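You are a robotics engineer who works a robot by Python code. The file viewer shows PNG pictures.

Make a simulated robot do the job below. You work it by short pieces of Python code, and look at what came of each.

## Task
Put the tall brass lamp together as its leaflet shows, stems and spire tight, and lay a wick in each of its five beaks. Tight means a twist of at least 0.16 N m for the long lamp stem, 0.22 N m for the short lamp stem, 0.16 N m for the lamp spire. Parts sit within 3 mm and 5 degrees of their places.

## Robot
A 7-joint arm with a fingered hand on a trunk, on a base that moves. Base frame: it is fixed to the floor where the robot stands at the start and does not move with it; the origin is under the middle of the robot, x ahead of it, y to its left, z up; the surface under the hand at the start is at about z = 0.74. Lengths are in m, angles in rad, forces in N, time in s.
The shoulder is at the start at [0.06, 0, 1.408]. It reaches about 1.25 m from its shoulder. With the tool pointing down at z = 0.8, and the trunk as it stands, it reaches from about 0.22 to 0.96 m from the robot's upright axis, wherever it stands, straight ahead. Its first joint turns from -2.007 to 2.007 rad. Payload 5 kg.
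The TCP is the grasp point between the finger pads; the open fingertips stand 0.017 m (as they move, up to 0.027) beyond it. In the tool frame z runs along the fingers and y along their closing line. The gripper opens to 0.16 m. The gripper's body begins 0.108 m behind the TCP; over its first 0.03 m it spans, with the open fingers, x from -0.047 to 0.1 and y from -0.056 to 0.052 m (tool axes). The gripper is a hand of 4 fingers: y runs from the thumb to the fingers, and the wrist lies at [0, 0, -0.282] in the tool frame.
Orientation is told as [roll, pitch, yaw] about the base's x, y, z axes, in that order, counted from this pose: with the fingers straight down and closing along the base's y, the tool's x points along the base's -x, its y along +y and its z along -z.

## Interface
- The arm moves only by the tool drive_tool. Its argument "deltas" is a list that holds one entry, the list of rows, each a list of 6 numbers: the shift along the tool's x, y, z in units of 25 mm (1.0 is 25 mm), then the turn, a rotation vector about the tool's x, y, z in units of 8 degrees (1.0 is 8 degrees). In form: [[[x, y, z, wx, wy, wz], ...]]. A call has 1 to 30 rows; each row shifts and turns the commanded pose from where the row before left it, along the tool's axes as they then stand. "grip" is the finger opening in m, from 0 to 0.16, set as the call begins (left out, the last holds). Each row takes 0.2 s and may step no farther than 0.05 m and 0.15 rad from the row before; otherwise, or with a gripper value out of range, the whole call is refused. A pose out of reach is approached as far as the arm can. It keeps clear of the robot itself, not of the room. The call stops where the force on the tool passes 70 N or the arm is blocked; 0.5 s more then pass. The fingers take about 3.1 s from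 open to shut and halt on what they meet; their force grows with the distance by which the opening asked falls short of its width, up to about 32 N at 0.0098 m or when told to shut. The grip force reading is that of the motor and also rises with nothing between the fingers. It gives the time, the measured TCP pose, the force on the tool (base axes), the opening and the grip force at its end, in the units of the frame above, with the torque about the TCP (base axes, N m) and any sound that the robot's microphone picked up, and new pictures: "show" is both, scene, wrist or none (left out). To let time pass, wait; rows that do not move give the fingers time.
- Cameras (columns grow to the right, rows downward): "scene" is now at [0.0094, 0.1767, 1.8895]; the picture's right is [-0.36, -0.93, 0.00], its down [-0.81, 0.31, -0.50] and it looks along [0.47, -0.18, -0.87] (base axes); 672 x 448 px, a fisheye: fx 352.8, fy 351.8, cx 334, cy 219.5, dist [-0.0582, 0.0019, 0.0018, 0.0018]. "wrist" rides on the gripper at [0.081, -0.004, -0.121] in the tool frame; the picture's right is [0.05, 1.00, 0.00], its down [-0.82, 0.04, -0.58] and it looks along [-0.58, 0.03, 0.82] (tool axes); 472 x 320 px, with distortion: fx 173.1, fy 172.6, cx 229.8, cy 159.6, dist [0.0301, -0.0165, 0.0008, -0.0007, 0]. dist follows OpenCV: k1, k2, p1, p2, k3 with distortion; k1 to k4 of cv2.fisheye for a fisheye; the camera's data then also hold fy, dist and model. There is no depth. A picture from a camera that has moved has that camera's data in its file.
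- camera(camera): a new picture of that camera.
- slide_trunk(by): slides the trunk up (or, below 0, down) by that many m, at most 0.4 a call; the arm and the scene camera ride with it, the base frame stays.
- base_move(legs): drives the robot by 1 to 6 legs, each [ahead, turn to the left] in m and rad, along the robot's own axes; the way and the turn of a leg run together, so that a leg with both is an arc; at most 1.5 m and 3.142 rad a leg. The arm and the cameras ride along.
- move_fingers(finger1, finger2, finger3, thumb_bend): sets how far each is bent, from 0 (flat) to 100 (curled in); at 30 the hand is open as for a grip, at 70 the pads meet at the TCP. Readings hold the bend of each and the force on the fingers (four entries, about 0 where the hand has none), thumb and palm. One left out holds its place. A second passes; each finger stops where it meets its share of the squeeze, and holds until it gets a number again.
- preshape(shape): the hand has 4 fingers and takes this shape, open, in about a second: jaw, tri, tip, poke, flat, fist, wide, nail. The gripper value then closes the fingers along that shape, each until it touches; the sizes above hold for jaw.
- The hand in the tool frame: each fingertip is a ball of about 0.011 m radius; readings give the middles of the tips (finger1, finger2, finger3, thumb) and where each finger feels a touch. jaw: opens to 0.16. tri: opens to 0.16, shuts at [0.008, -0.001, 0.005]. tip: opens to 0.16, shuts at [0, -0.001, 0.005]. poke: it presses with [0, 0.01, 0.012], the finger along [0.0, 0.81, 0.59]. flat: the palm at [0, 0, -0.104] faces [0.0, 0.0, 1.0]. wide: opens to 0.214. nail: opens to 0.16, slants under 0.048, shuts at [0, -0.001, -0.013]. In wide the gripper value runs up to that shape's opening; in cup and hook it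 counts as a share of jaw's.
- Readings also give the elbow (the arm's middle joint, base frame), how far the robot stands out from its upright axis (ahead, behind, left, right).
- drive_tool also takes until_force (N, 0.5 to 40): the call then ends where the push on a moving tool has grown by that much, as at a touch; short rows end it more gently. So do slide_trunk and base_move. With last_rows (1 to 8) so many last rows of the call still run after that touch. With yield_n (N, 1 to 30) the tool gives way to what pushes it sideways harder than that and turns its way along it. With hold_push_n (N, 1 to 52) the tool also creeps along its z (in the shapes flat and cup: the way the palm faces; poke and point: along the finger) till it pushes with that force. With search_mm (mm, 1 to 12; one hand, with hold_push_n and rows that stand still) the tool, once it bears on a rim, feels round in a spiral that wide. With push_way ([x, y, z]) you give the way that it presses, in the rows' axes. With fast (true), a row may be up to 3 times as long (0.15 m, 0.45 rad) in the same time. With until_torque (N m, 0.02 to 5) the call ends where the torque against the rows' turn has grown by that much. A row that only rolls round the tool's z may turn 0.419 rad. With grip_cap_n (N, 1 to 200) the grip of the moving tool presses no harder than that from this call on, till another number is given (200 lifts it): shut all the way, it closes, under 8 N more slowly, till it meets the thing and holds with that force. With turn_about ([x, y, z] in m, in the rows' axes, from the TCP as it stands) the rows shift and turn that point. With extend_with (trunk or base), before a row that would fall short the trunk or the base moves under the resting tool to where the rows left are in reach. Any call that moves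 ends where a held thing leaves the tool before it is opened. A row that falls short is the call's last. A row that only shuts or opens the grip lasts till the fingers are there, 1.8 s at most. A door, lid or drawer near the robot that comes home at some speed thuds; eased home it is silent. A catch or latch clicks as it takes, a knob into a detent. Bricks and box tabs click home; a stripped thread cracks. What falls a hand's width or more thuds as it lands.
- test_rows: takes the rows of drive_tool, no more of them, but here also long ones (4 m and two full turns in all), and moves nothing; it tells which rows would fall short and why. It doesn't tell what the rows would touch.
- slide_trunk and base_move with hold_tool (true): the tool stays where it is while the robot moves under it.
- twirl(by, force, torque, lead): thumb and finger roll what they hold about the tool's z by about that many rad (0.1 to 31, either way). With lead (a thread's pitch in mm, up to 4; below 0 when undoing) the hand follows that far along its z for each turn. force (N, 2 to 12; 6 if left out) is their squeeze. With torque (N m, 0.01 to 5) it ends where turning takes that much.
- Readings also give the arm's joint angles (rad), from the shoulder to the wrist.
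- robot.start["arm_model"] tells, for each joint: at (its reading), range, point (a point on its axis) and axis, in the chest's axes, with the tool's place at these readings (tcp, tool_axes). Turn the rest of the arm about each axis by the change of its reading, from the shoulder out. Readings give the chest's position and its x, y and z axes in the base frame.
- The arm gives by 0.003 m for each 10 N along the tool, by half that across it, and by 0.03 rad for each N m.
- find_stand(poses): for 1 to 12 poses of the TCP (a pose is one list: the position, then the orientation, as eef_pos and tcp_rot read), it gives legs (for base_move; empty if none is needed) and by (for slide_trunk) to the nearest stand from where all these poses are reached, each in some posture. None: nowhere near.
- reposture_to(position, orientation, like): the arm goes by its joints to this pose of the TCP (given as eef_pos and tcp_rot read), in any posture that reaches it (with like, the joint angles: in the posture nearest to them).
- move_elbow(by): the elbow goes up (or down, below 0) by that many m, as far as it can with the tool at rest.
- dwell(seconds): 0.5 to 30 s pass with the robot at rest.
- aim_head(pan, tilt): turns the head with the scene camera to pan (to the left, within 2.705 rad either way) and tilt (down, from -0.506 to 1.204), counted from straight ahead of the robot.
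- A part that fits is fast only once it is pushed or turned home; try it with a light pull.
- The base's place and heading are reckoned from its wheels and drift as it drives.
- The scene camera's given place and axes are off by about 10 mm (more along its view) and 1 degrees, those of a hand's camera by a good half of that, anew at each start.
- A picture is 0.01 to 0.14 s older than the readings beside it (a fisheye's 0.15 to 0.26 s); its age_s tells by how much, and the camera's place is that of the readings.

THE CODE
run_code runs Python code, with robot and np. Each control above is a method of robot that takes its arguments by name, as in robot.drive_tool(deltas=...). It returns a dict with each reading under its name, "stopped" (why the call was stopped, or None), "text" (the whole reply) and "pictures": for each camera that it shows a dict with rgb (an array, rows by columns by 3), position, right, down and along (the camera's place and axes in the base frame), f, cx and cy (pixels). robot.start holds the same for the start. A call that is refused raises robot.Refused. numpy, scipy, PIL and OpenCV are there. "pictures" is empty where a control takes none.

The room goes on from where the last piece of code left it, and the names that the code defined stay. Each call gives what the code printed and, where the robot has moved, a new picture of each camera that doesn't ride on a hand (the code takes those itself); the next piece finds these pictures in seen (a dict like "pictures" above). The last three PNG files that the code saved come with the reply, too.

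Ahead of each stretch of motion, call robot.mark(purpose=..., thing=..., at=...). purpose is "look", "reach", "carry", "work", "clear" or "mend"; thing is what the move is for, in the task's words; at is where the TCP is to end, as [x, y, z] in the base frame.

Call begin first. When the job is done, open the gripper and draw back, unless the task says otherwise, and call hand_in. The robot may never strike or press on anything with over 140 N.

Request:
begin()

```text
The code runs in /workdir/runs/start0.
time_s: 0.0
eef_pos: [0.5652, -0.2226, 1.0298]
tcp_rot: [0.0, 0.001, 0.0]
ft_force: [-0.6, 0.6, -0.7]
ft_torque: [-0.02, -0.01, 0.01]
width: 0.1599
finger_force: 0.1
shape: jaw
bend: [30.0, 30.0, 30.0, 30.0]
finger forces: [0.1, 0.0, 0.0, 0.0, 0.0, 0.1]
fingertips: [[0.0306, 0.0904, 0.0076], [0.0003, 0.09, 0.007], [-0.0302, 0.0891, 0.0068], [-0.0003, -0.0919, 0.0037]]
joint angles: [0.48, 0.761, 0.08, 2.082, -0.187, 0.305, -1.815]
elbow: [0.3928, -0.1696, 1.7395]
trunk travel left (down, up): [-0.763, 0.227]
robot x, y, heading: [0.004, 0.001, -0.002]
stands out: [0.627, 0.31, 0.35, 0.35]
chest position: [0.001, -0.001, 1.4083]
chest axes: [[1.0, 0.0, -0.0001], [0.0, 1.0, 0.0], [0.0001, 0.0, 1.0]]
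head pan, tilt: [-0.365, 1.049]
at 0 s; pictures: scene
```

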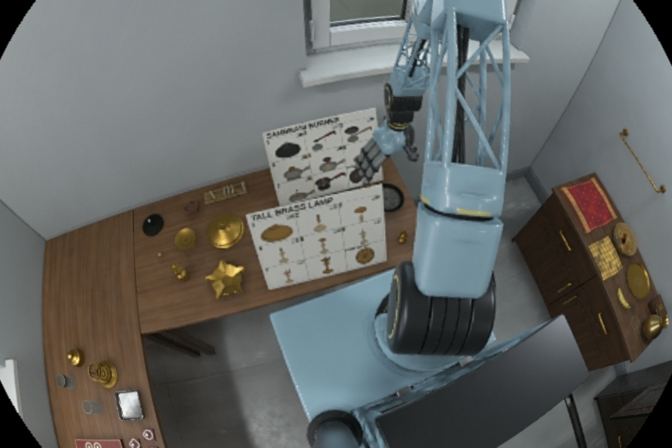

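```python
import cv2, numpy as np
from PIL import Image
print(robot.start.keys())
print({k:v for k,v in robot.start.items() if k not in('pictures','text')})
p=robot.start['pictures']['scene']
print({k:v for k,v in p.items() if k!='rgb'})
def save(img,name,s=1,box=None):
    a=img
    if box is not None:
        x0,y0,x1,y1=box; a=a[y0:y1,x0:x1]
    a=cv2.resize(np.ascontiguousarray(a),None,fx=s,fy=s,interpolation=cv2.INTER_CUBIC)
    Image.fromarray(a).save(name)
save(p['rgb'],'a.png',4,(120,90,430,340))
w=robot.camera(camera='wrist')
pw=w['pictures']['wrist']
print({k:v for k,v in pw.items() if k!='rgb'})
save(pw['rgb'],'w.png',3)
```

```text
dict_keys(['stopped', 'text', 'time_s', 'eef_pos', 'tcp_rot', 'ft_force', 'ft_torque', 'width', 'finger_force', 'shape', 'bend', 'finger forces', 'fingertips', 'joint angles', 'elbow', 'trunk travel left (down, up)', 'robot x, y, heading', 'stands out', 'chest position', 'chest axes', 'head pan, tilt', 'pictures', 'arm_model'])
{'stopped': None, 'time_s': 0.0, 'eef_pos': [0.5652, -0.2226, 1.0298], 'tcp_rot': [0.0, 0.001, 0.0], 'ft_force': [-0.6, 0.6, -0.7], 'ft_torque': [-0.02, -0.01, 0.01], 'width': 0.1599, 'finger_force': 0.1, 'shape': 'jaw', 'bend': [30.0, 30.0, 30.0, 30.0], 'finger forces': [0.1, 0.0, 0.0, 0.0, 0.0, 0.1], 'fingertips': [[0.0306, 0.0904, 0.0076], [0.0003, 0.09, 0.007], [-0.0302, 0.0891, 0.0068], [-0.0003, -0.0919, 0.0037]], 'joint angles': [0.48, 0.761, 0.08, 2.082, -0.187, 0.305, -1.815], 'elbow': [0.3928, -0.1696, 1.7395], 'trunk travel left (down, up)': [-0.763, 0.227], 'robot x, y, heading': [0.004, 0.001, -0.002], 'stands out': [0.627, 0.31, 0.35, 0.35], 'chest position': [0.001, -0.001, 1.4083], 'chest axes': [[1.0, 0.0, -0.0001], [0.0, 1.0, 0.0], [0.0001, 0.0, 1.0]], 'head pan, tilt': [-0.365, 1.049], 'arm_model':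 {'at': [0.48014, 0.76044, 0.08081, 2.08218, -0.18605, 0.30561, -1.81444], 'range': [[-1.95477, 1.95477], [-0.31416, 2.70526], [-2.56563, 2.56563], [0.03491, 2.56563], [-2.86234, 2.86234], [-2.00713, 2.00713], [-3.00197, 3.00197]], 'point': [[0.0599, 0.0001, -0.0999], [0.0599, 0.0001, 0.0001], [0.1514, -0.0476, 0.1086], [0.3943, -0.1701, 0.3321], [0.4747, -0.1984, 0.2043], [0.5663, -0.2212, -0.0945], [0.5663, -0.2212, -0.1645]], 'axis': [[0.0001, 0.0, -1.0], [0.4618, 0.887, 0.0], [0.6113, -0.3183, 0.7246], [0.4084, 0.9111, 0.0557], [0.2921, -0.0727, -0.9536], [0.2413, 0.9704, 0.0], [0.0001, -0.0001, -1.0]], 'slides': [False, False, False, False, False, False, False], 'tcp': [0.5663, -0.2212, -0.3763], 'tool_axes': [[-1.0, 0.0, -0.0001], [0.0, 1.0, -0.0001], [0.0001, -0.0001, -1.0]]}}
{'position': array([0.0094, 0.1767, 1.8895]), 'right': array([-0.357 , -0.9341,  0.    ]), 'down': array([-0.8097,  0.3094, -0.4987]), 'along': array([ 0.4658, -0.178 , -0.8668]), 'f': 352.8, 'cx': 334.0, 'cy': 219.5, 'fy': 351.8, 'dist': array([-0.0582,  0.0019,  0.0018,  0.0018]), 'model': 'fisheye', 'age_s': 0.236}
{'position': array([ 0.4857, -0.2239,  1.1538]), 'right': array([-0.051 ,  0.9987, -0.0014]), 'down': array([0.815 , 0.0424, 0.5779]), 'along': array([ 0.5773,  0.0283, -0.8161]), 'f': 173.1, 'cx': 229.8, 'cy': 159.6, 'fy': 172.6, 'dist': array([ 0.0301, -0.0165,  0.0008, -0.0007,  0.    ]), 'model': 'radial', 'age_s': 0.051}
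at 0 s; pictures: a.png, w.png
```

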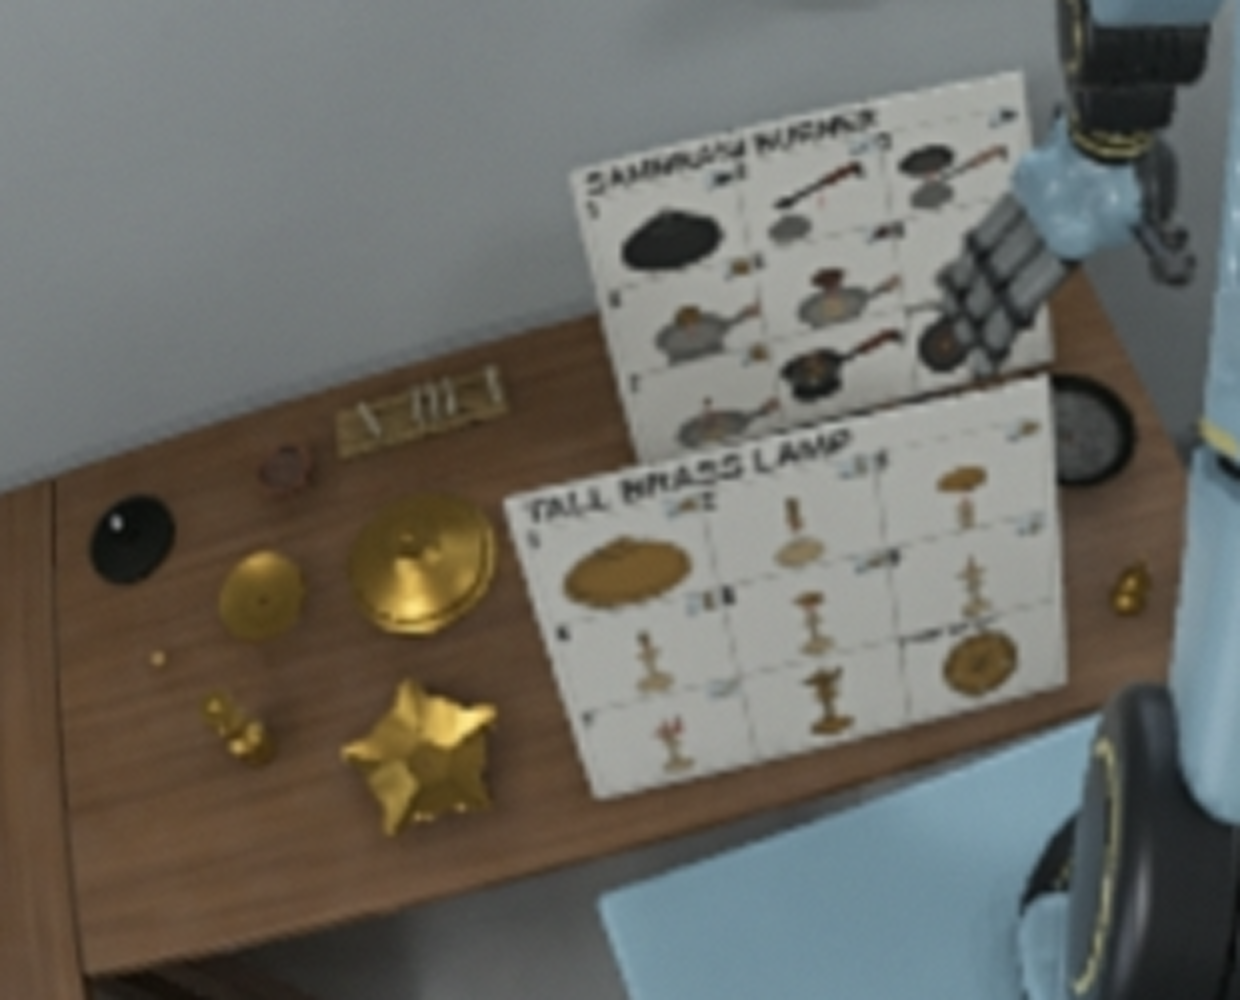

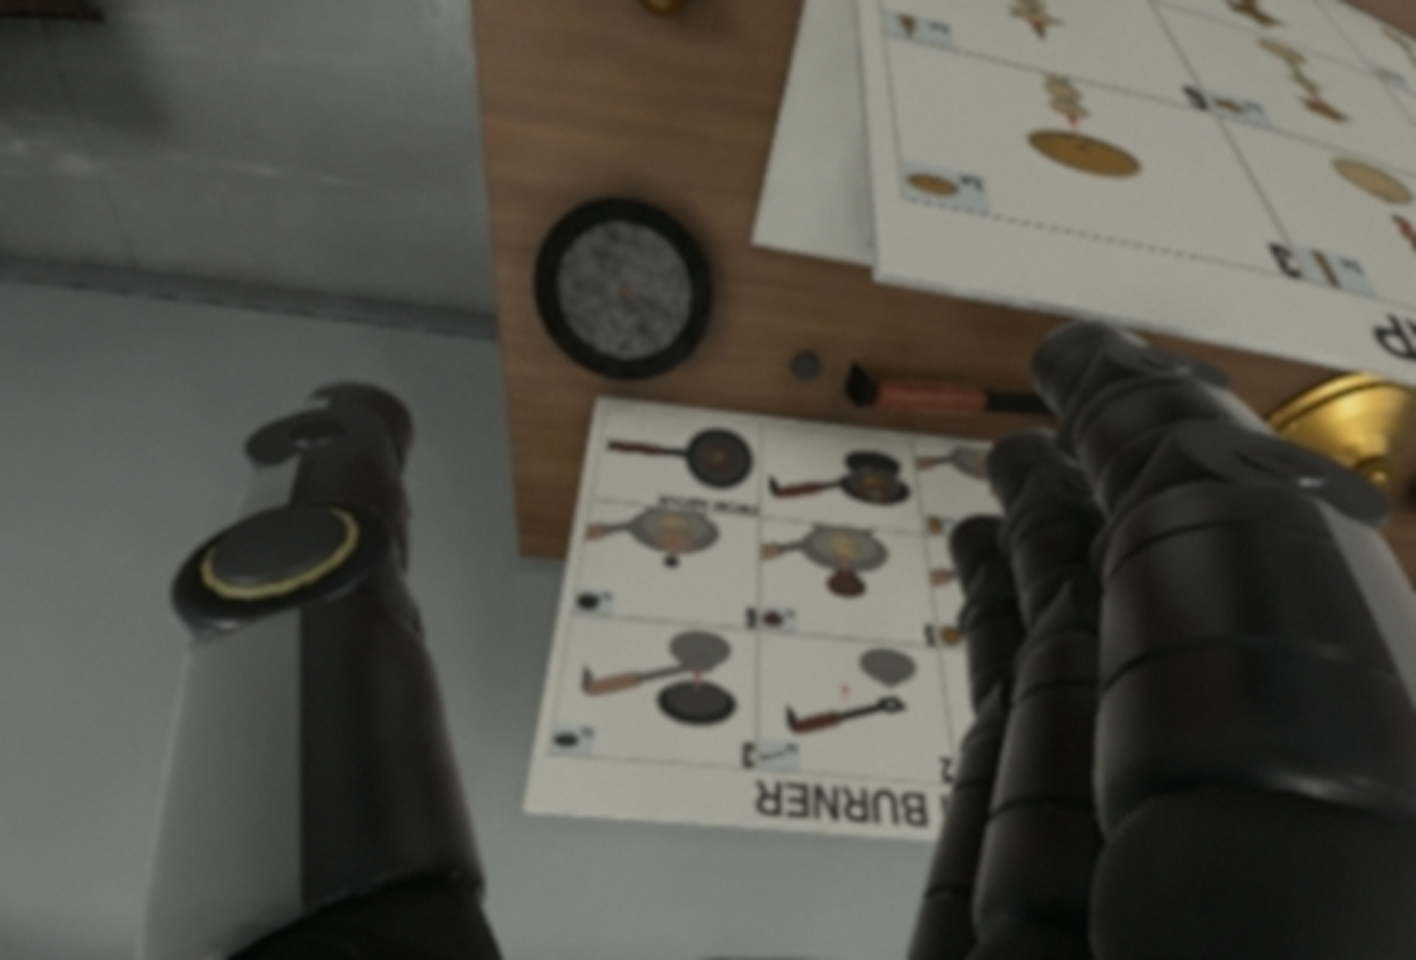

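```python
from scipy.spatial.transform import Rotation as Rot
def camK(p): return np.array([[p['f'],0,p['cx']],[0,p.get('fy',p['f']),p['cy']],[0,0,1.]])
def camR(p): return np.array([p['right'],p['down'],p['along']],float)  # rows
def ray(p,u,v):
    pt=np.array([[[u,v]]],float)
    if p['model']=='fisheye': n=cv2.fisheye.undistortPoints(pt,camK(p),np.array(p['dist'],float))[0,0]
    else: n=cv2.undistortPointsIter(pt,camK(p),np.array(p['dist'],float),None,None,(3,50,1e-9))[0,0]
    d=camR(p).T@np.array([n[0],n[1],1.]); return d/np.linalg.norm(d)
def onz(p,u,v,z=0.74):
    d=ray(p,u,v); o=np.array(p['position']); return o+d*(z-o[2])/d[2]
def proj(p,P):
    P=np.atleast_2d(np.array(P,float)); C=(P-np.array(p['position']))@camR(p).T
    if p['model']=='fisheye':
        r=np.hypot(C[:,0],C[:,1]); th=np.arctan2(r,C[:,2]); k=p['dist']
        td=th*(1+k[0]*th**2+k[1]*th**4+k[2]*th**6+k[3]*th**8); s=td/np.maximum(r,1e-12)
        x=C[:,0]*s;y=C[:,1]*s
    else:
        k=p['dist']; a=C[:,0]/C[:,2]; b=C[:,1]/C[:,2]; r2=a*a+b*b
        f=1+k[0]*r2+k[1]*r2**2+k[4]*r2**3
        x=a*f+2*k[2]*a*b+k[3]*(r2+2*a*a); y=b*f+k[2]*(r2+2*b*b)+2*k[3]*a*b
    return np.stack([x*p['f']+p['cx'],y*p.get('fy',p['f'])+p['cy']],1)
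def tri(obs):
    A=np.zeros((3,3));b=np.zeros(3)
    for p,u,v in obs:
        d=ray(p,u,v);M=np.eye(3)-np.outer(d,d);A+=M;b+=M@np.array(p['position'])
    X=np.linalg.solve(A,b)
    res=[np.linalg.norm(np.cross(ray(p,u,v),X-np.array(p['position']))) for p,u,v in obs]
    return X,np.round(res,4)
np.set_printoptions(precision=4,suppress=True,linewidth=160)
S0=p
for n,(u,v) in dict(base=(226,231),plate=(185,239),star=(225,279),stemA=(182,277),dot=(159,254),blackdome=(153,225),cup=(191,207),wicks=(225,193),burner=(389,197),stemR=(402,240),lBL=(269,289),lBR=(387,261),tFL=(141,333),tBL=(133,210),tR=(416,205)).items():
    print(n,onz(S0,u,v))
for n,(u,v) in dict(burner=(208,96),stemR=(220,1),tcorner=(174,185),coin=(268,121)).items(): print(n,onz(pw,u,v))
s2=robot.camera(camera='scene')['pictures']['scene']
print(np.abs(s2['rgb'].astype(int)-S0['rgb']).mean())
save(S0['rgb'],'a.png',5,(20,300,220,448))
save(S0['rgb'],'b.png',5,(500,150,672,400))
```

```text
base [0.7272 0.3453 0.74  ]
plate [0.753  0.5176 0.74  ]
star [0.536 0.394 0.74 ]
stemA [0.5978 0.5582 0.74  ]
dot [0.7265 0.6415 0.74  ]
blackdome [0.8715 0.6543 0.74  ]
cup [0.8928 0.4691 0.74  ]
wicks [0.9042 0.3133 0.74  ]
burner [ 0.6456 -0.2989  0.74  ]
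stemR [ 0.4556 -0.2627  0.74  ]
lBL [0.4473 0.2505 0.74  ]
lBR [ 0.3996 -0.1748  0.74  ]
tFL [0.4289 0.778  0.74  ]
tBL [0.989  0.7518 0.74  ]
tR [ 0.5735 -0.3846  0.74  ]
burner [ 0.6002 -0.2692  0.74  ]
stemR [ 0.4363 -0.2441  0.74  ]
tcorner [ 0.8893 -0.3858  0.74  ]
coin [ 0.6538 -0.1194  0.74  ]
0.8238644416099773
at 0 s; pictures: a.png, b.png
```

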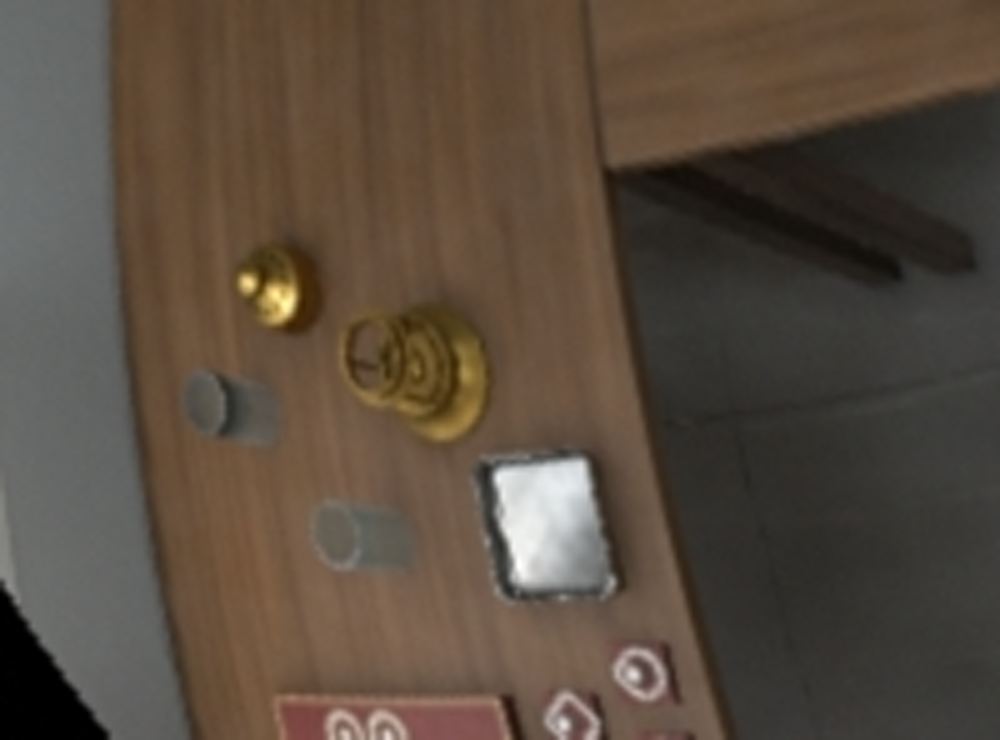

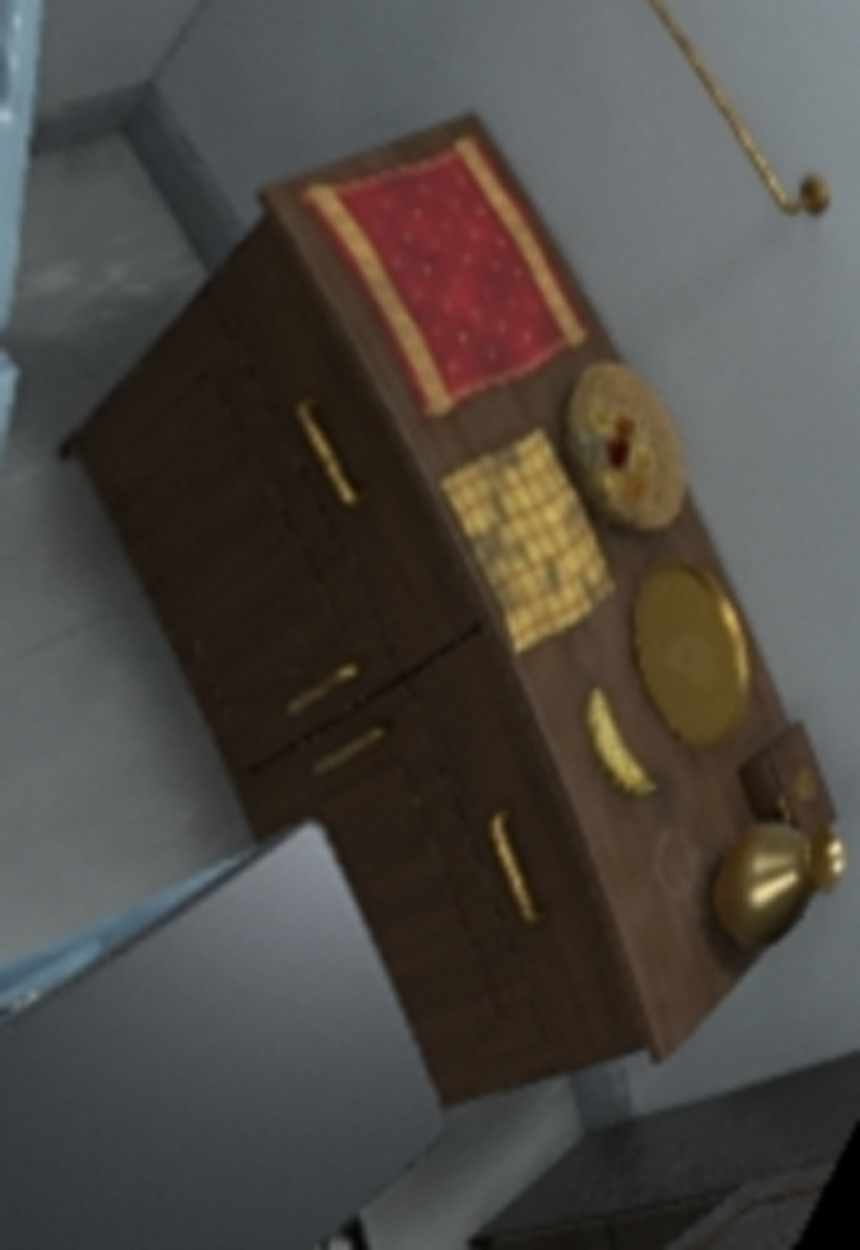

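```python
def avg(cam,n=8):
    ps=[robot.camera(camera=cam)['pictures'][cam] for i in range(n)]
    q=dict(ps[-1]); q['f32']=np.mean([x['rgb'].astype(np.float32) for x in ps],0); q['rgb']=np.clip(q['f32']+.5,0,255).astype(np.uint8); return q
S0a=avg('scene',8); W0=avg('wrist',6)
robot.mark(purpose='look',thing='lamp leaflet and lamp parts',at=[0.5652,-0.2226,1.0298])
r=robot.aim_head(pan=0.1,tilt=1.05)
print(r['text'])
S1=avg('scene',10)
print({k:v for k,v in S1.items() if k not in('rgb','f32')})
save(S1['rgb'],'a.png',2)
```

```text
time_s: 1.3
eef_pos: [0.5652, -0.2226, 1.0298]
tcp_rot: [0.0, 0.001, 0.0]
ft_force: [0.1, 0.3, -0.1]
ft_torque: [-0.03, 0.0, -0.02]
width: 0.1599
finger_force: 0.0
shape: jaw
bend: [30.0, 30.0, 30.0, 30.0]
finger forces: [0.0, 0.0, 0.0, 0.0, 0.0, 0.1]
fingertips: [[0.0306, 0.0904, 0.0076], [0.0003, 0.09, 0.007], [-0.0302, 0.0891, 0.0068], [-0.0003, -0.0919, 0.0037]]
joint angles: [0.48, 0.761, 0.08, 2.082, -0.187, 0.305, -1.815]
elbow: [0.3928, -0.1696, 1.7395]
trunk travel left (down, up): [-0.763, 0.227]
robot x, y, heading: [0.004, 0.001, -0.002]
stands out: [0.627, 0.31, 0.35, 0.35]
chest position: [0.001, -0.0009, 1.4083]
chest axes: [[1.0, 0.0, -0.0001], [0.0, 1.0, 0.0], [0.0001, 0.0, 1.0]]
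head pan, tilt: [0.101, 1.052]
{'position': array([0.0136, 0.2106, 1.8892]), 'right': array([ 0.1004, -0.9949,  0.    ]), 'down': array([-0.8642, -0.0872, -0.4955]), 'along': array([ 0.493 ,  0.0498, -0.8686]), 'f': 352.8, 'cx': 334.0, 'cy': 219.5, 'fy': 351.8, 'dist': array([-0.0582,  0.0019,  0.0018,  0.0018]), 'model': 'fisheye', 'age_s': 0.243}
at 1 s; pictures: scene, a.png
```

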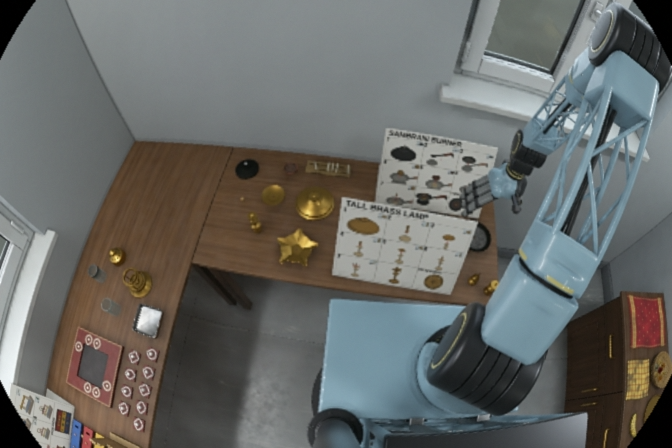

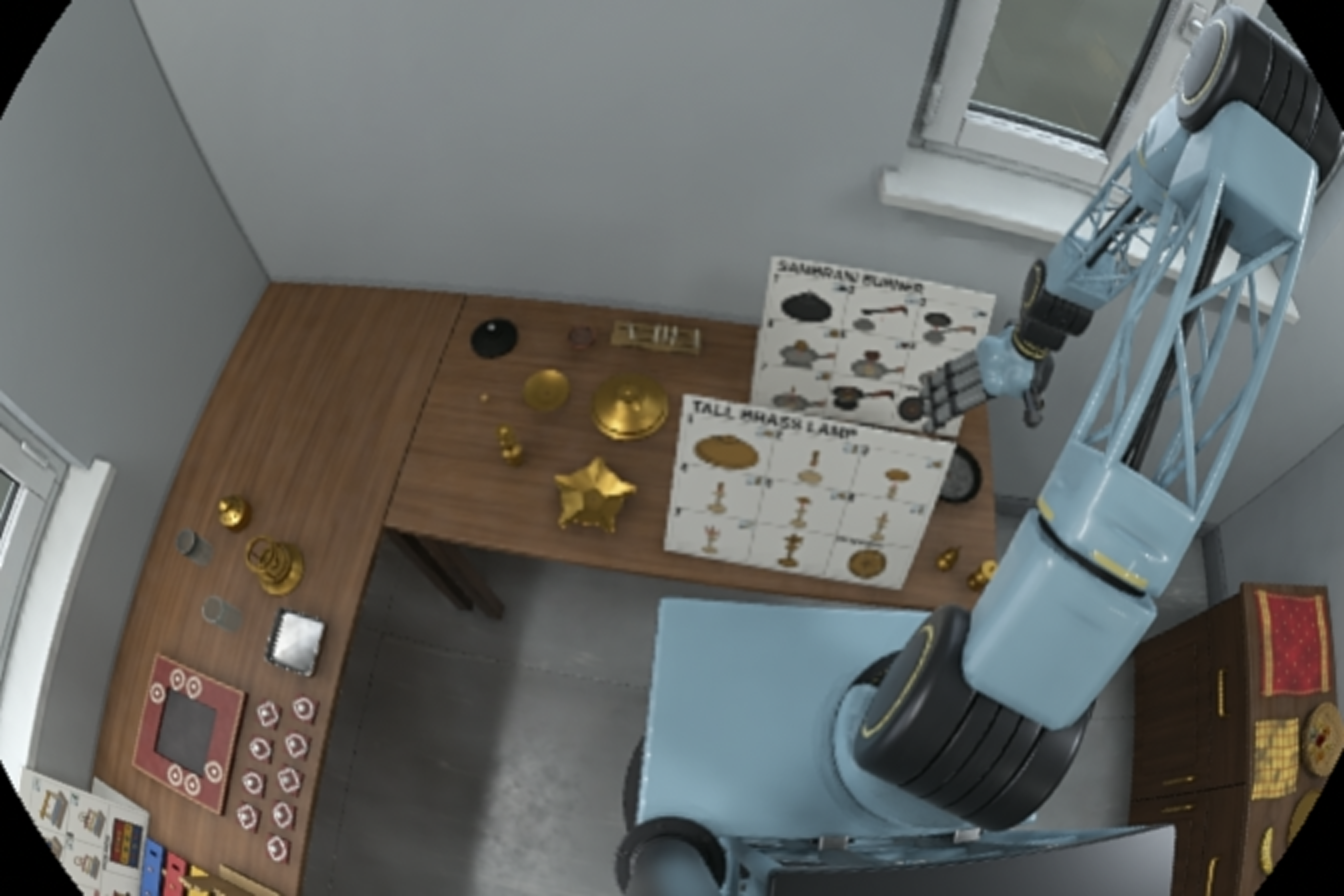

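```python
def sharp(a,k=1.0,s=1.0):
    a=a.astype(np.float32); b=cv2.GaussianBlur(a,(0,0),s); return np.clip(a+k*(a-b),0,255)
def crop(p,name,box,s=8,k=0.8,grid=0,gain=1.0):
    a=p.get('f32',p['rgb']).astype(np.float32)*gain
    a=sharp(a,k)
    x0,y0,x1,y1=box
    a=cv2.resize(a[y0:y1,x0:x1],None,fx=s,fy=s,interpolation=cv2.INTER_LANCZOS4)
    a=np.ascontiguousarray(np.clip(a,0,255).astype(np.uint8))
    if grid:
        for x in range((x0//grid+1)*grid,x1,grid):
            X=int((x-x0+.5)*s); cv2.line(a,(X,0),(X,8),(0,255,255),1); cv2.putText(a,str(x),(X-12,20),0,.4,(0,255,255),1)
        for y in range((y0//grid+1)*grid,y1,grid):
            Y=int((y-y0+.5)*s); cv2.line(a,(0,Y),(8,Y),(0,255,255),1); cv2.putText(a,str(y),(10,Y+4),0,.4,(0,255,255),1)
    Image.fromarray(a).save(name); return a
crop(S1,'a.png',(325,190,510,305),8,grid=10)
crop(S1,'b.png',(225,150,365,275),9,grid=10)
```

```text
at 1 s; pictures: a.png, b.png
```

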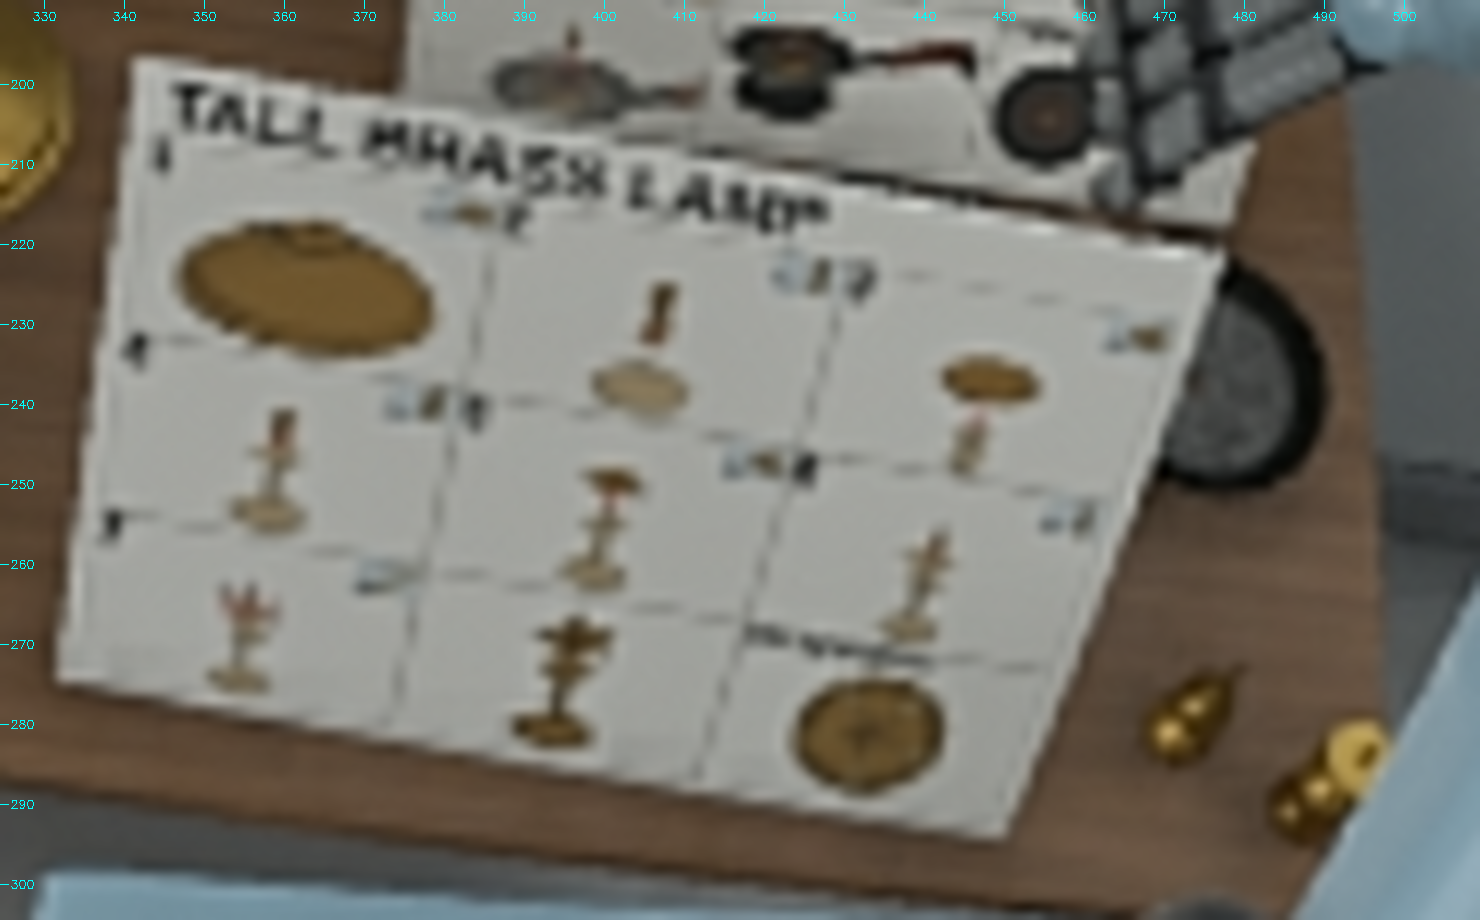

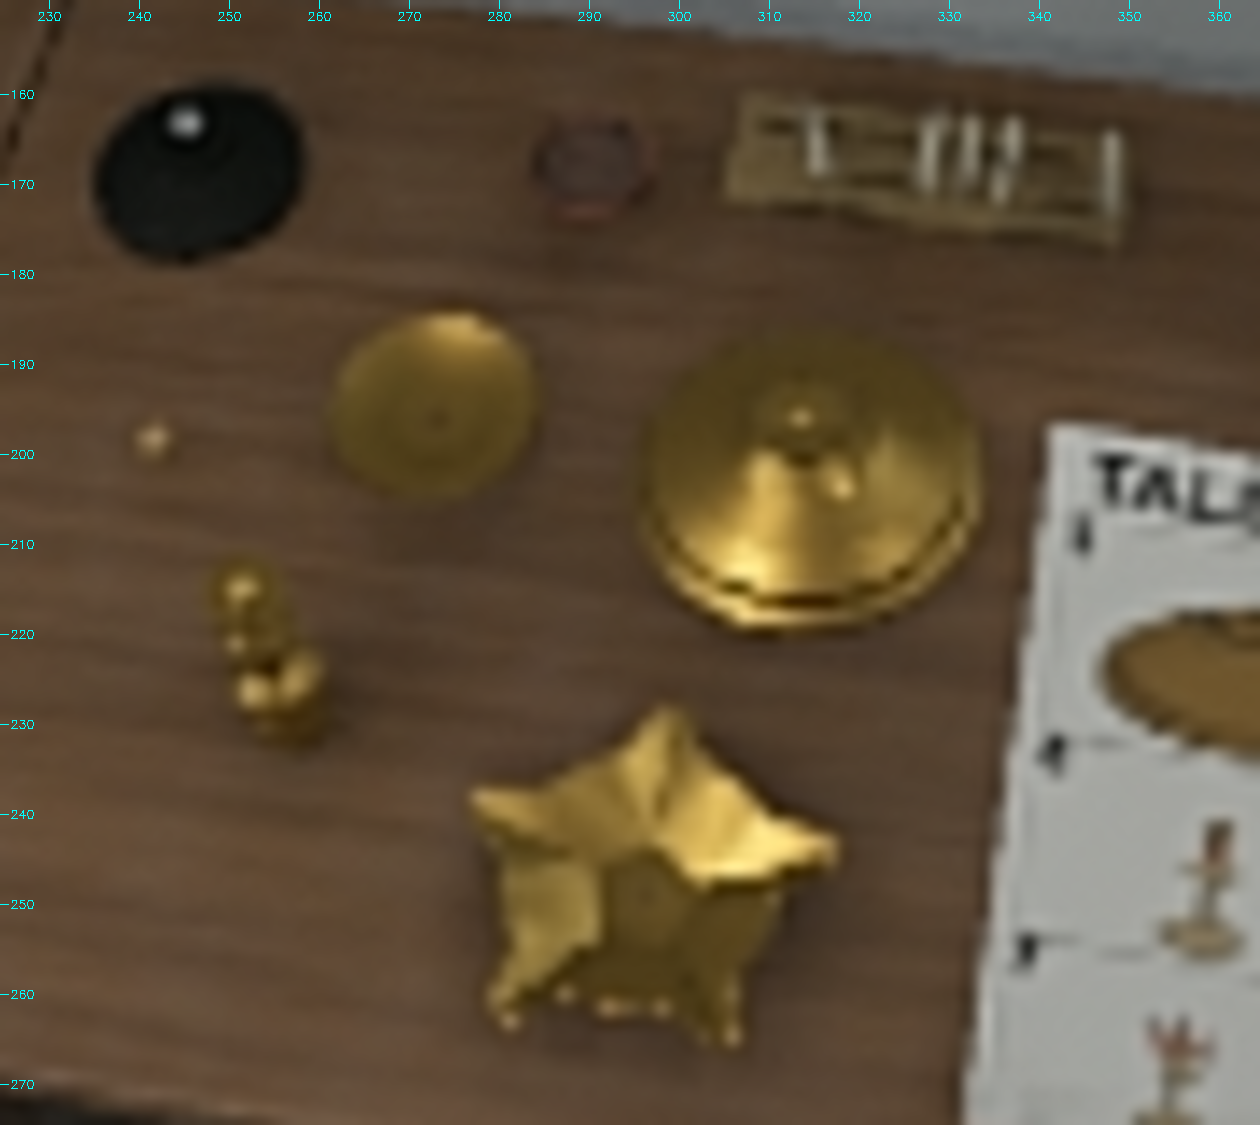

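```python
print('floor/wall junction',onz(pw,83,105,0.0),onz(pw,10,90,0.0),onz(pw,160,108,0.0))
print('platform corner',[onz(S1,331,299,z) for z in (0.2,0.3,0.4,0.6)])
robot.mark(purpose='look',thing='lamp leaflet and lamp parts',at=[0.5652,-0.2226,1.0298])
r=robot.slide_trunk(by=-0.28,hold_tool=True)
print(r['text'])
S2=avg('scene',12)
print({k:v for k,v in S2.items() if k not in('rgb','f32')})
save(S2['rgb'],'a.png',2)
```

```text
floor/wall junction [ 0.9089 -1.1737  0.    ] [ 0.8304 -1.603   0.    ] [ 0.9011 -0.6729  0.    ]
platform corner [array([0.5169, 0.2765, 0.2   ]), array([0.4871, 0.2726, 0.3   ]), array([0.4573, 0.2687, 0.4   ]), array([0.3977, 0.2609, 0.6   ])]
time_s: 5.9
eef_pos: [0.5675, -0.2214, 1.0308]
tcp_rot: [0.0, 0.001, 0.0]
ft_force: [0.6, -0.5, 0.6]
ft_torque: [0.01, 0.01, -0.03]
width: 0.1599
finger_force: 0.1
shape: jaw
bend: [30.0, 30.0, 30.0, 30.0]
finger forces: [0.0, 0.0, 0.0, 0.0, 0.1, 0.0]
fingertips: [[0.0306, 0.0901, 0.0058], [0.0003, 0.09, 0.007], [-0.0302, 0.0891, 0.0068], [-0.0003, -0.0919, 0.0037]]
joint angles: [0.576, 0.297, 0.19, 2.026, -0.075, 0.824, -1.913]
elbow: [0.2209, -0.096, 1.5945]
trunk travel left (down, up): [-0.483, 0.507]
robot x, y, heading: [0.004, 0.001, -0.002]
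stands out: [0.631, 0.31, 0.35, 0.35]
chest position: [0.0001, 0.0008, 1.1314]
chest axes: [[1.0, 0.0, 0.0001], [0.0, 1.0, 0.0], [-0.0001, 0.0, 1.0]]
head pan, tilt: [0.101, 1.052]
{'position': array([0.0133, 0.2107, 1.6114]), 'right': array([ 0.1006, -0.9949,  0.    ]), 'down': array([-0.8641, -0.0874, -0.4956]), 'along': array([ 0.4931,  0.0498, -0.8686]), 'f': 352.8, 'cx': 334.0, 'cy': 219.5, 'fy': 351.8, 'dist': array([-0.0582,  0.0019,  0.0018,  0.0018]), 'model': 'fisheye', 'age_s': 0.25}
at 6 s; pictures: scene, a.png
```

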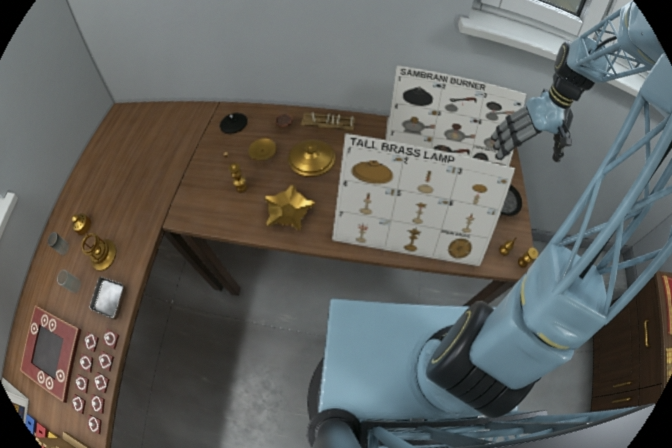

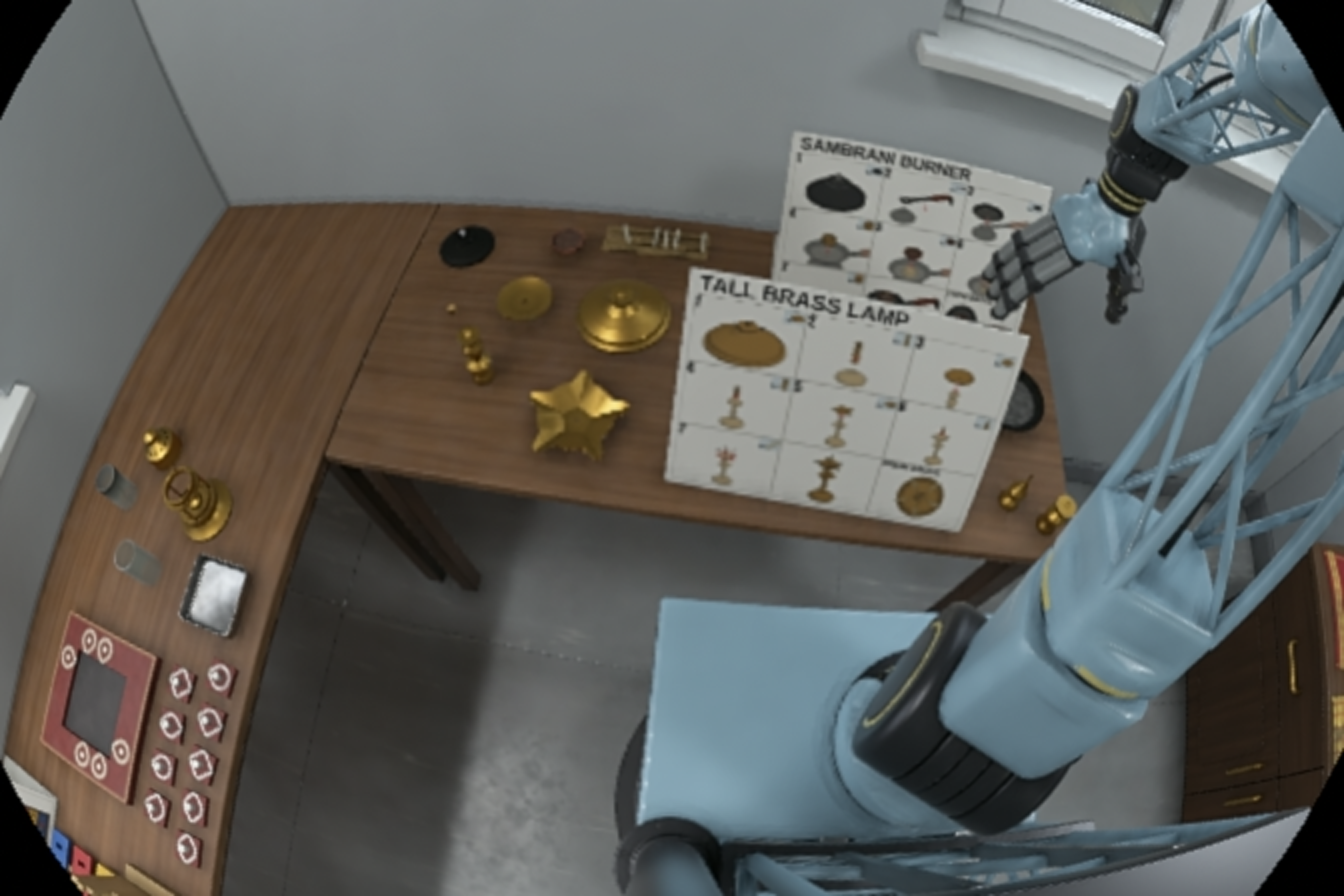

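```python
crop(S2,'a.png',(328,128,520,270),8,grid=10)
crop(S2,'b.png',(212,100,362,240),9,grid=10,gain=1.2)
crop(S2,'c.png',(485,225,550,280),18,grid=5,gain=1.3)
```

```text
at 6 s; pictures: a.png, b.png, c.png
```

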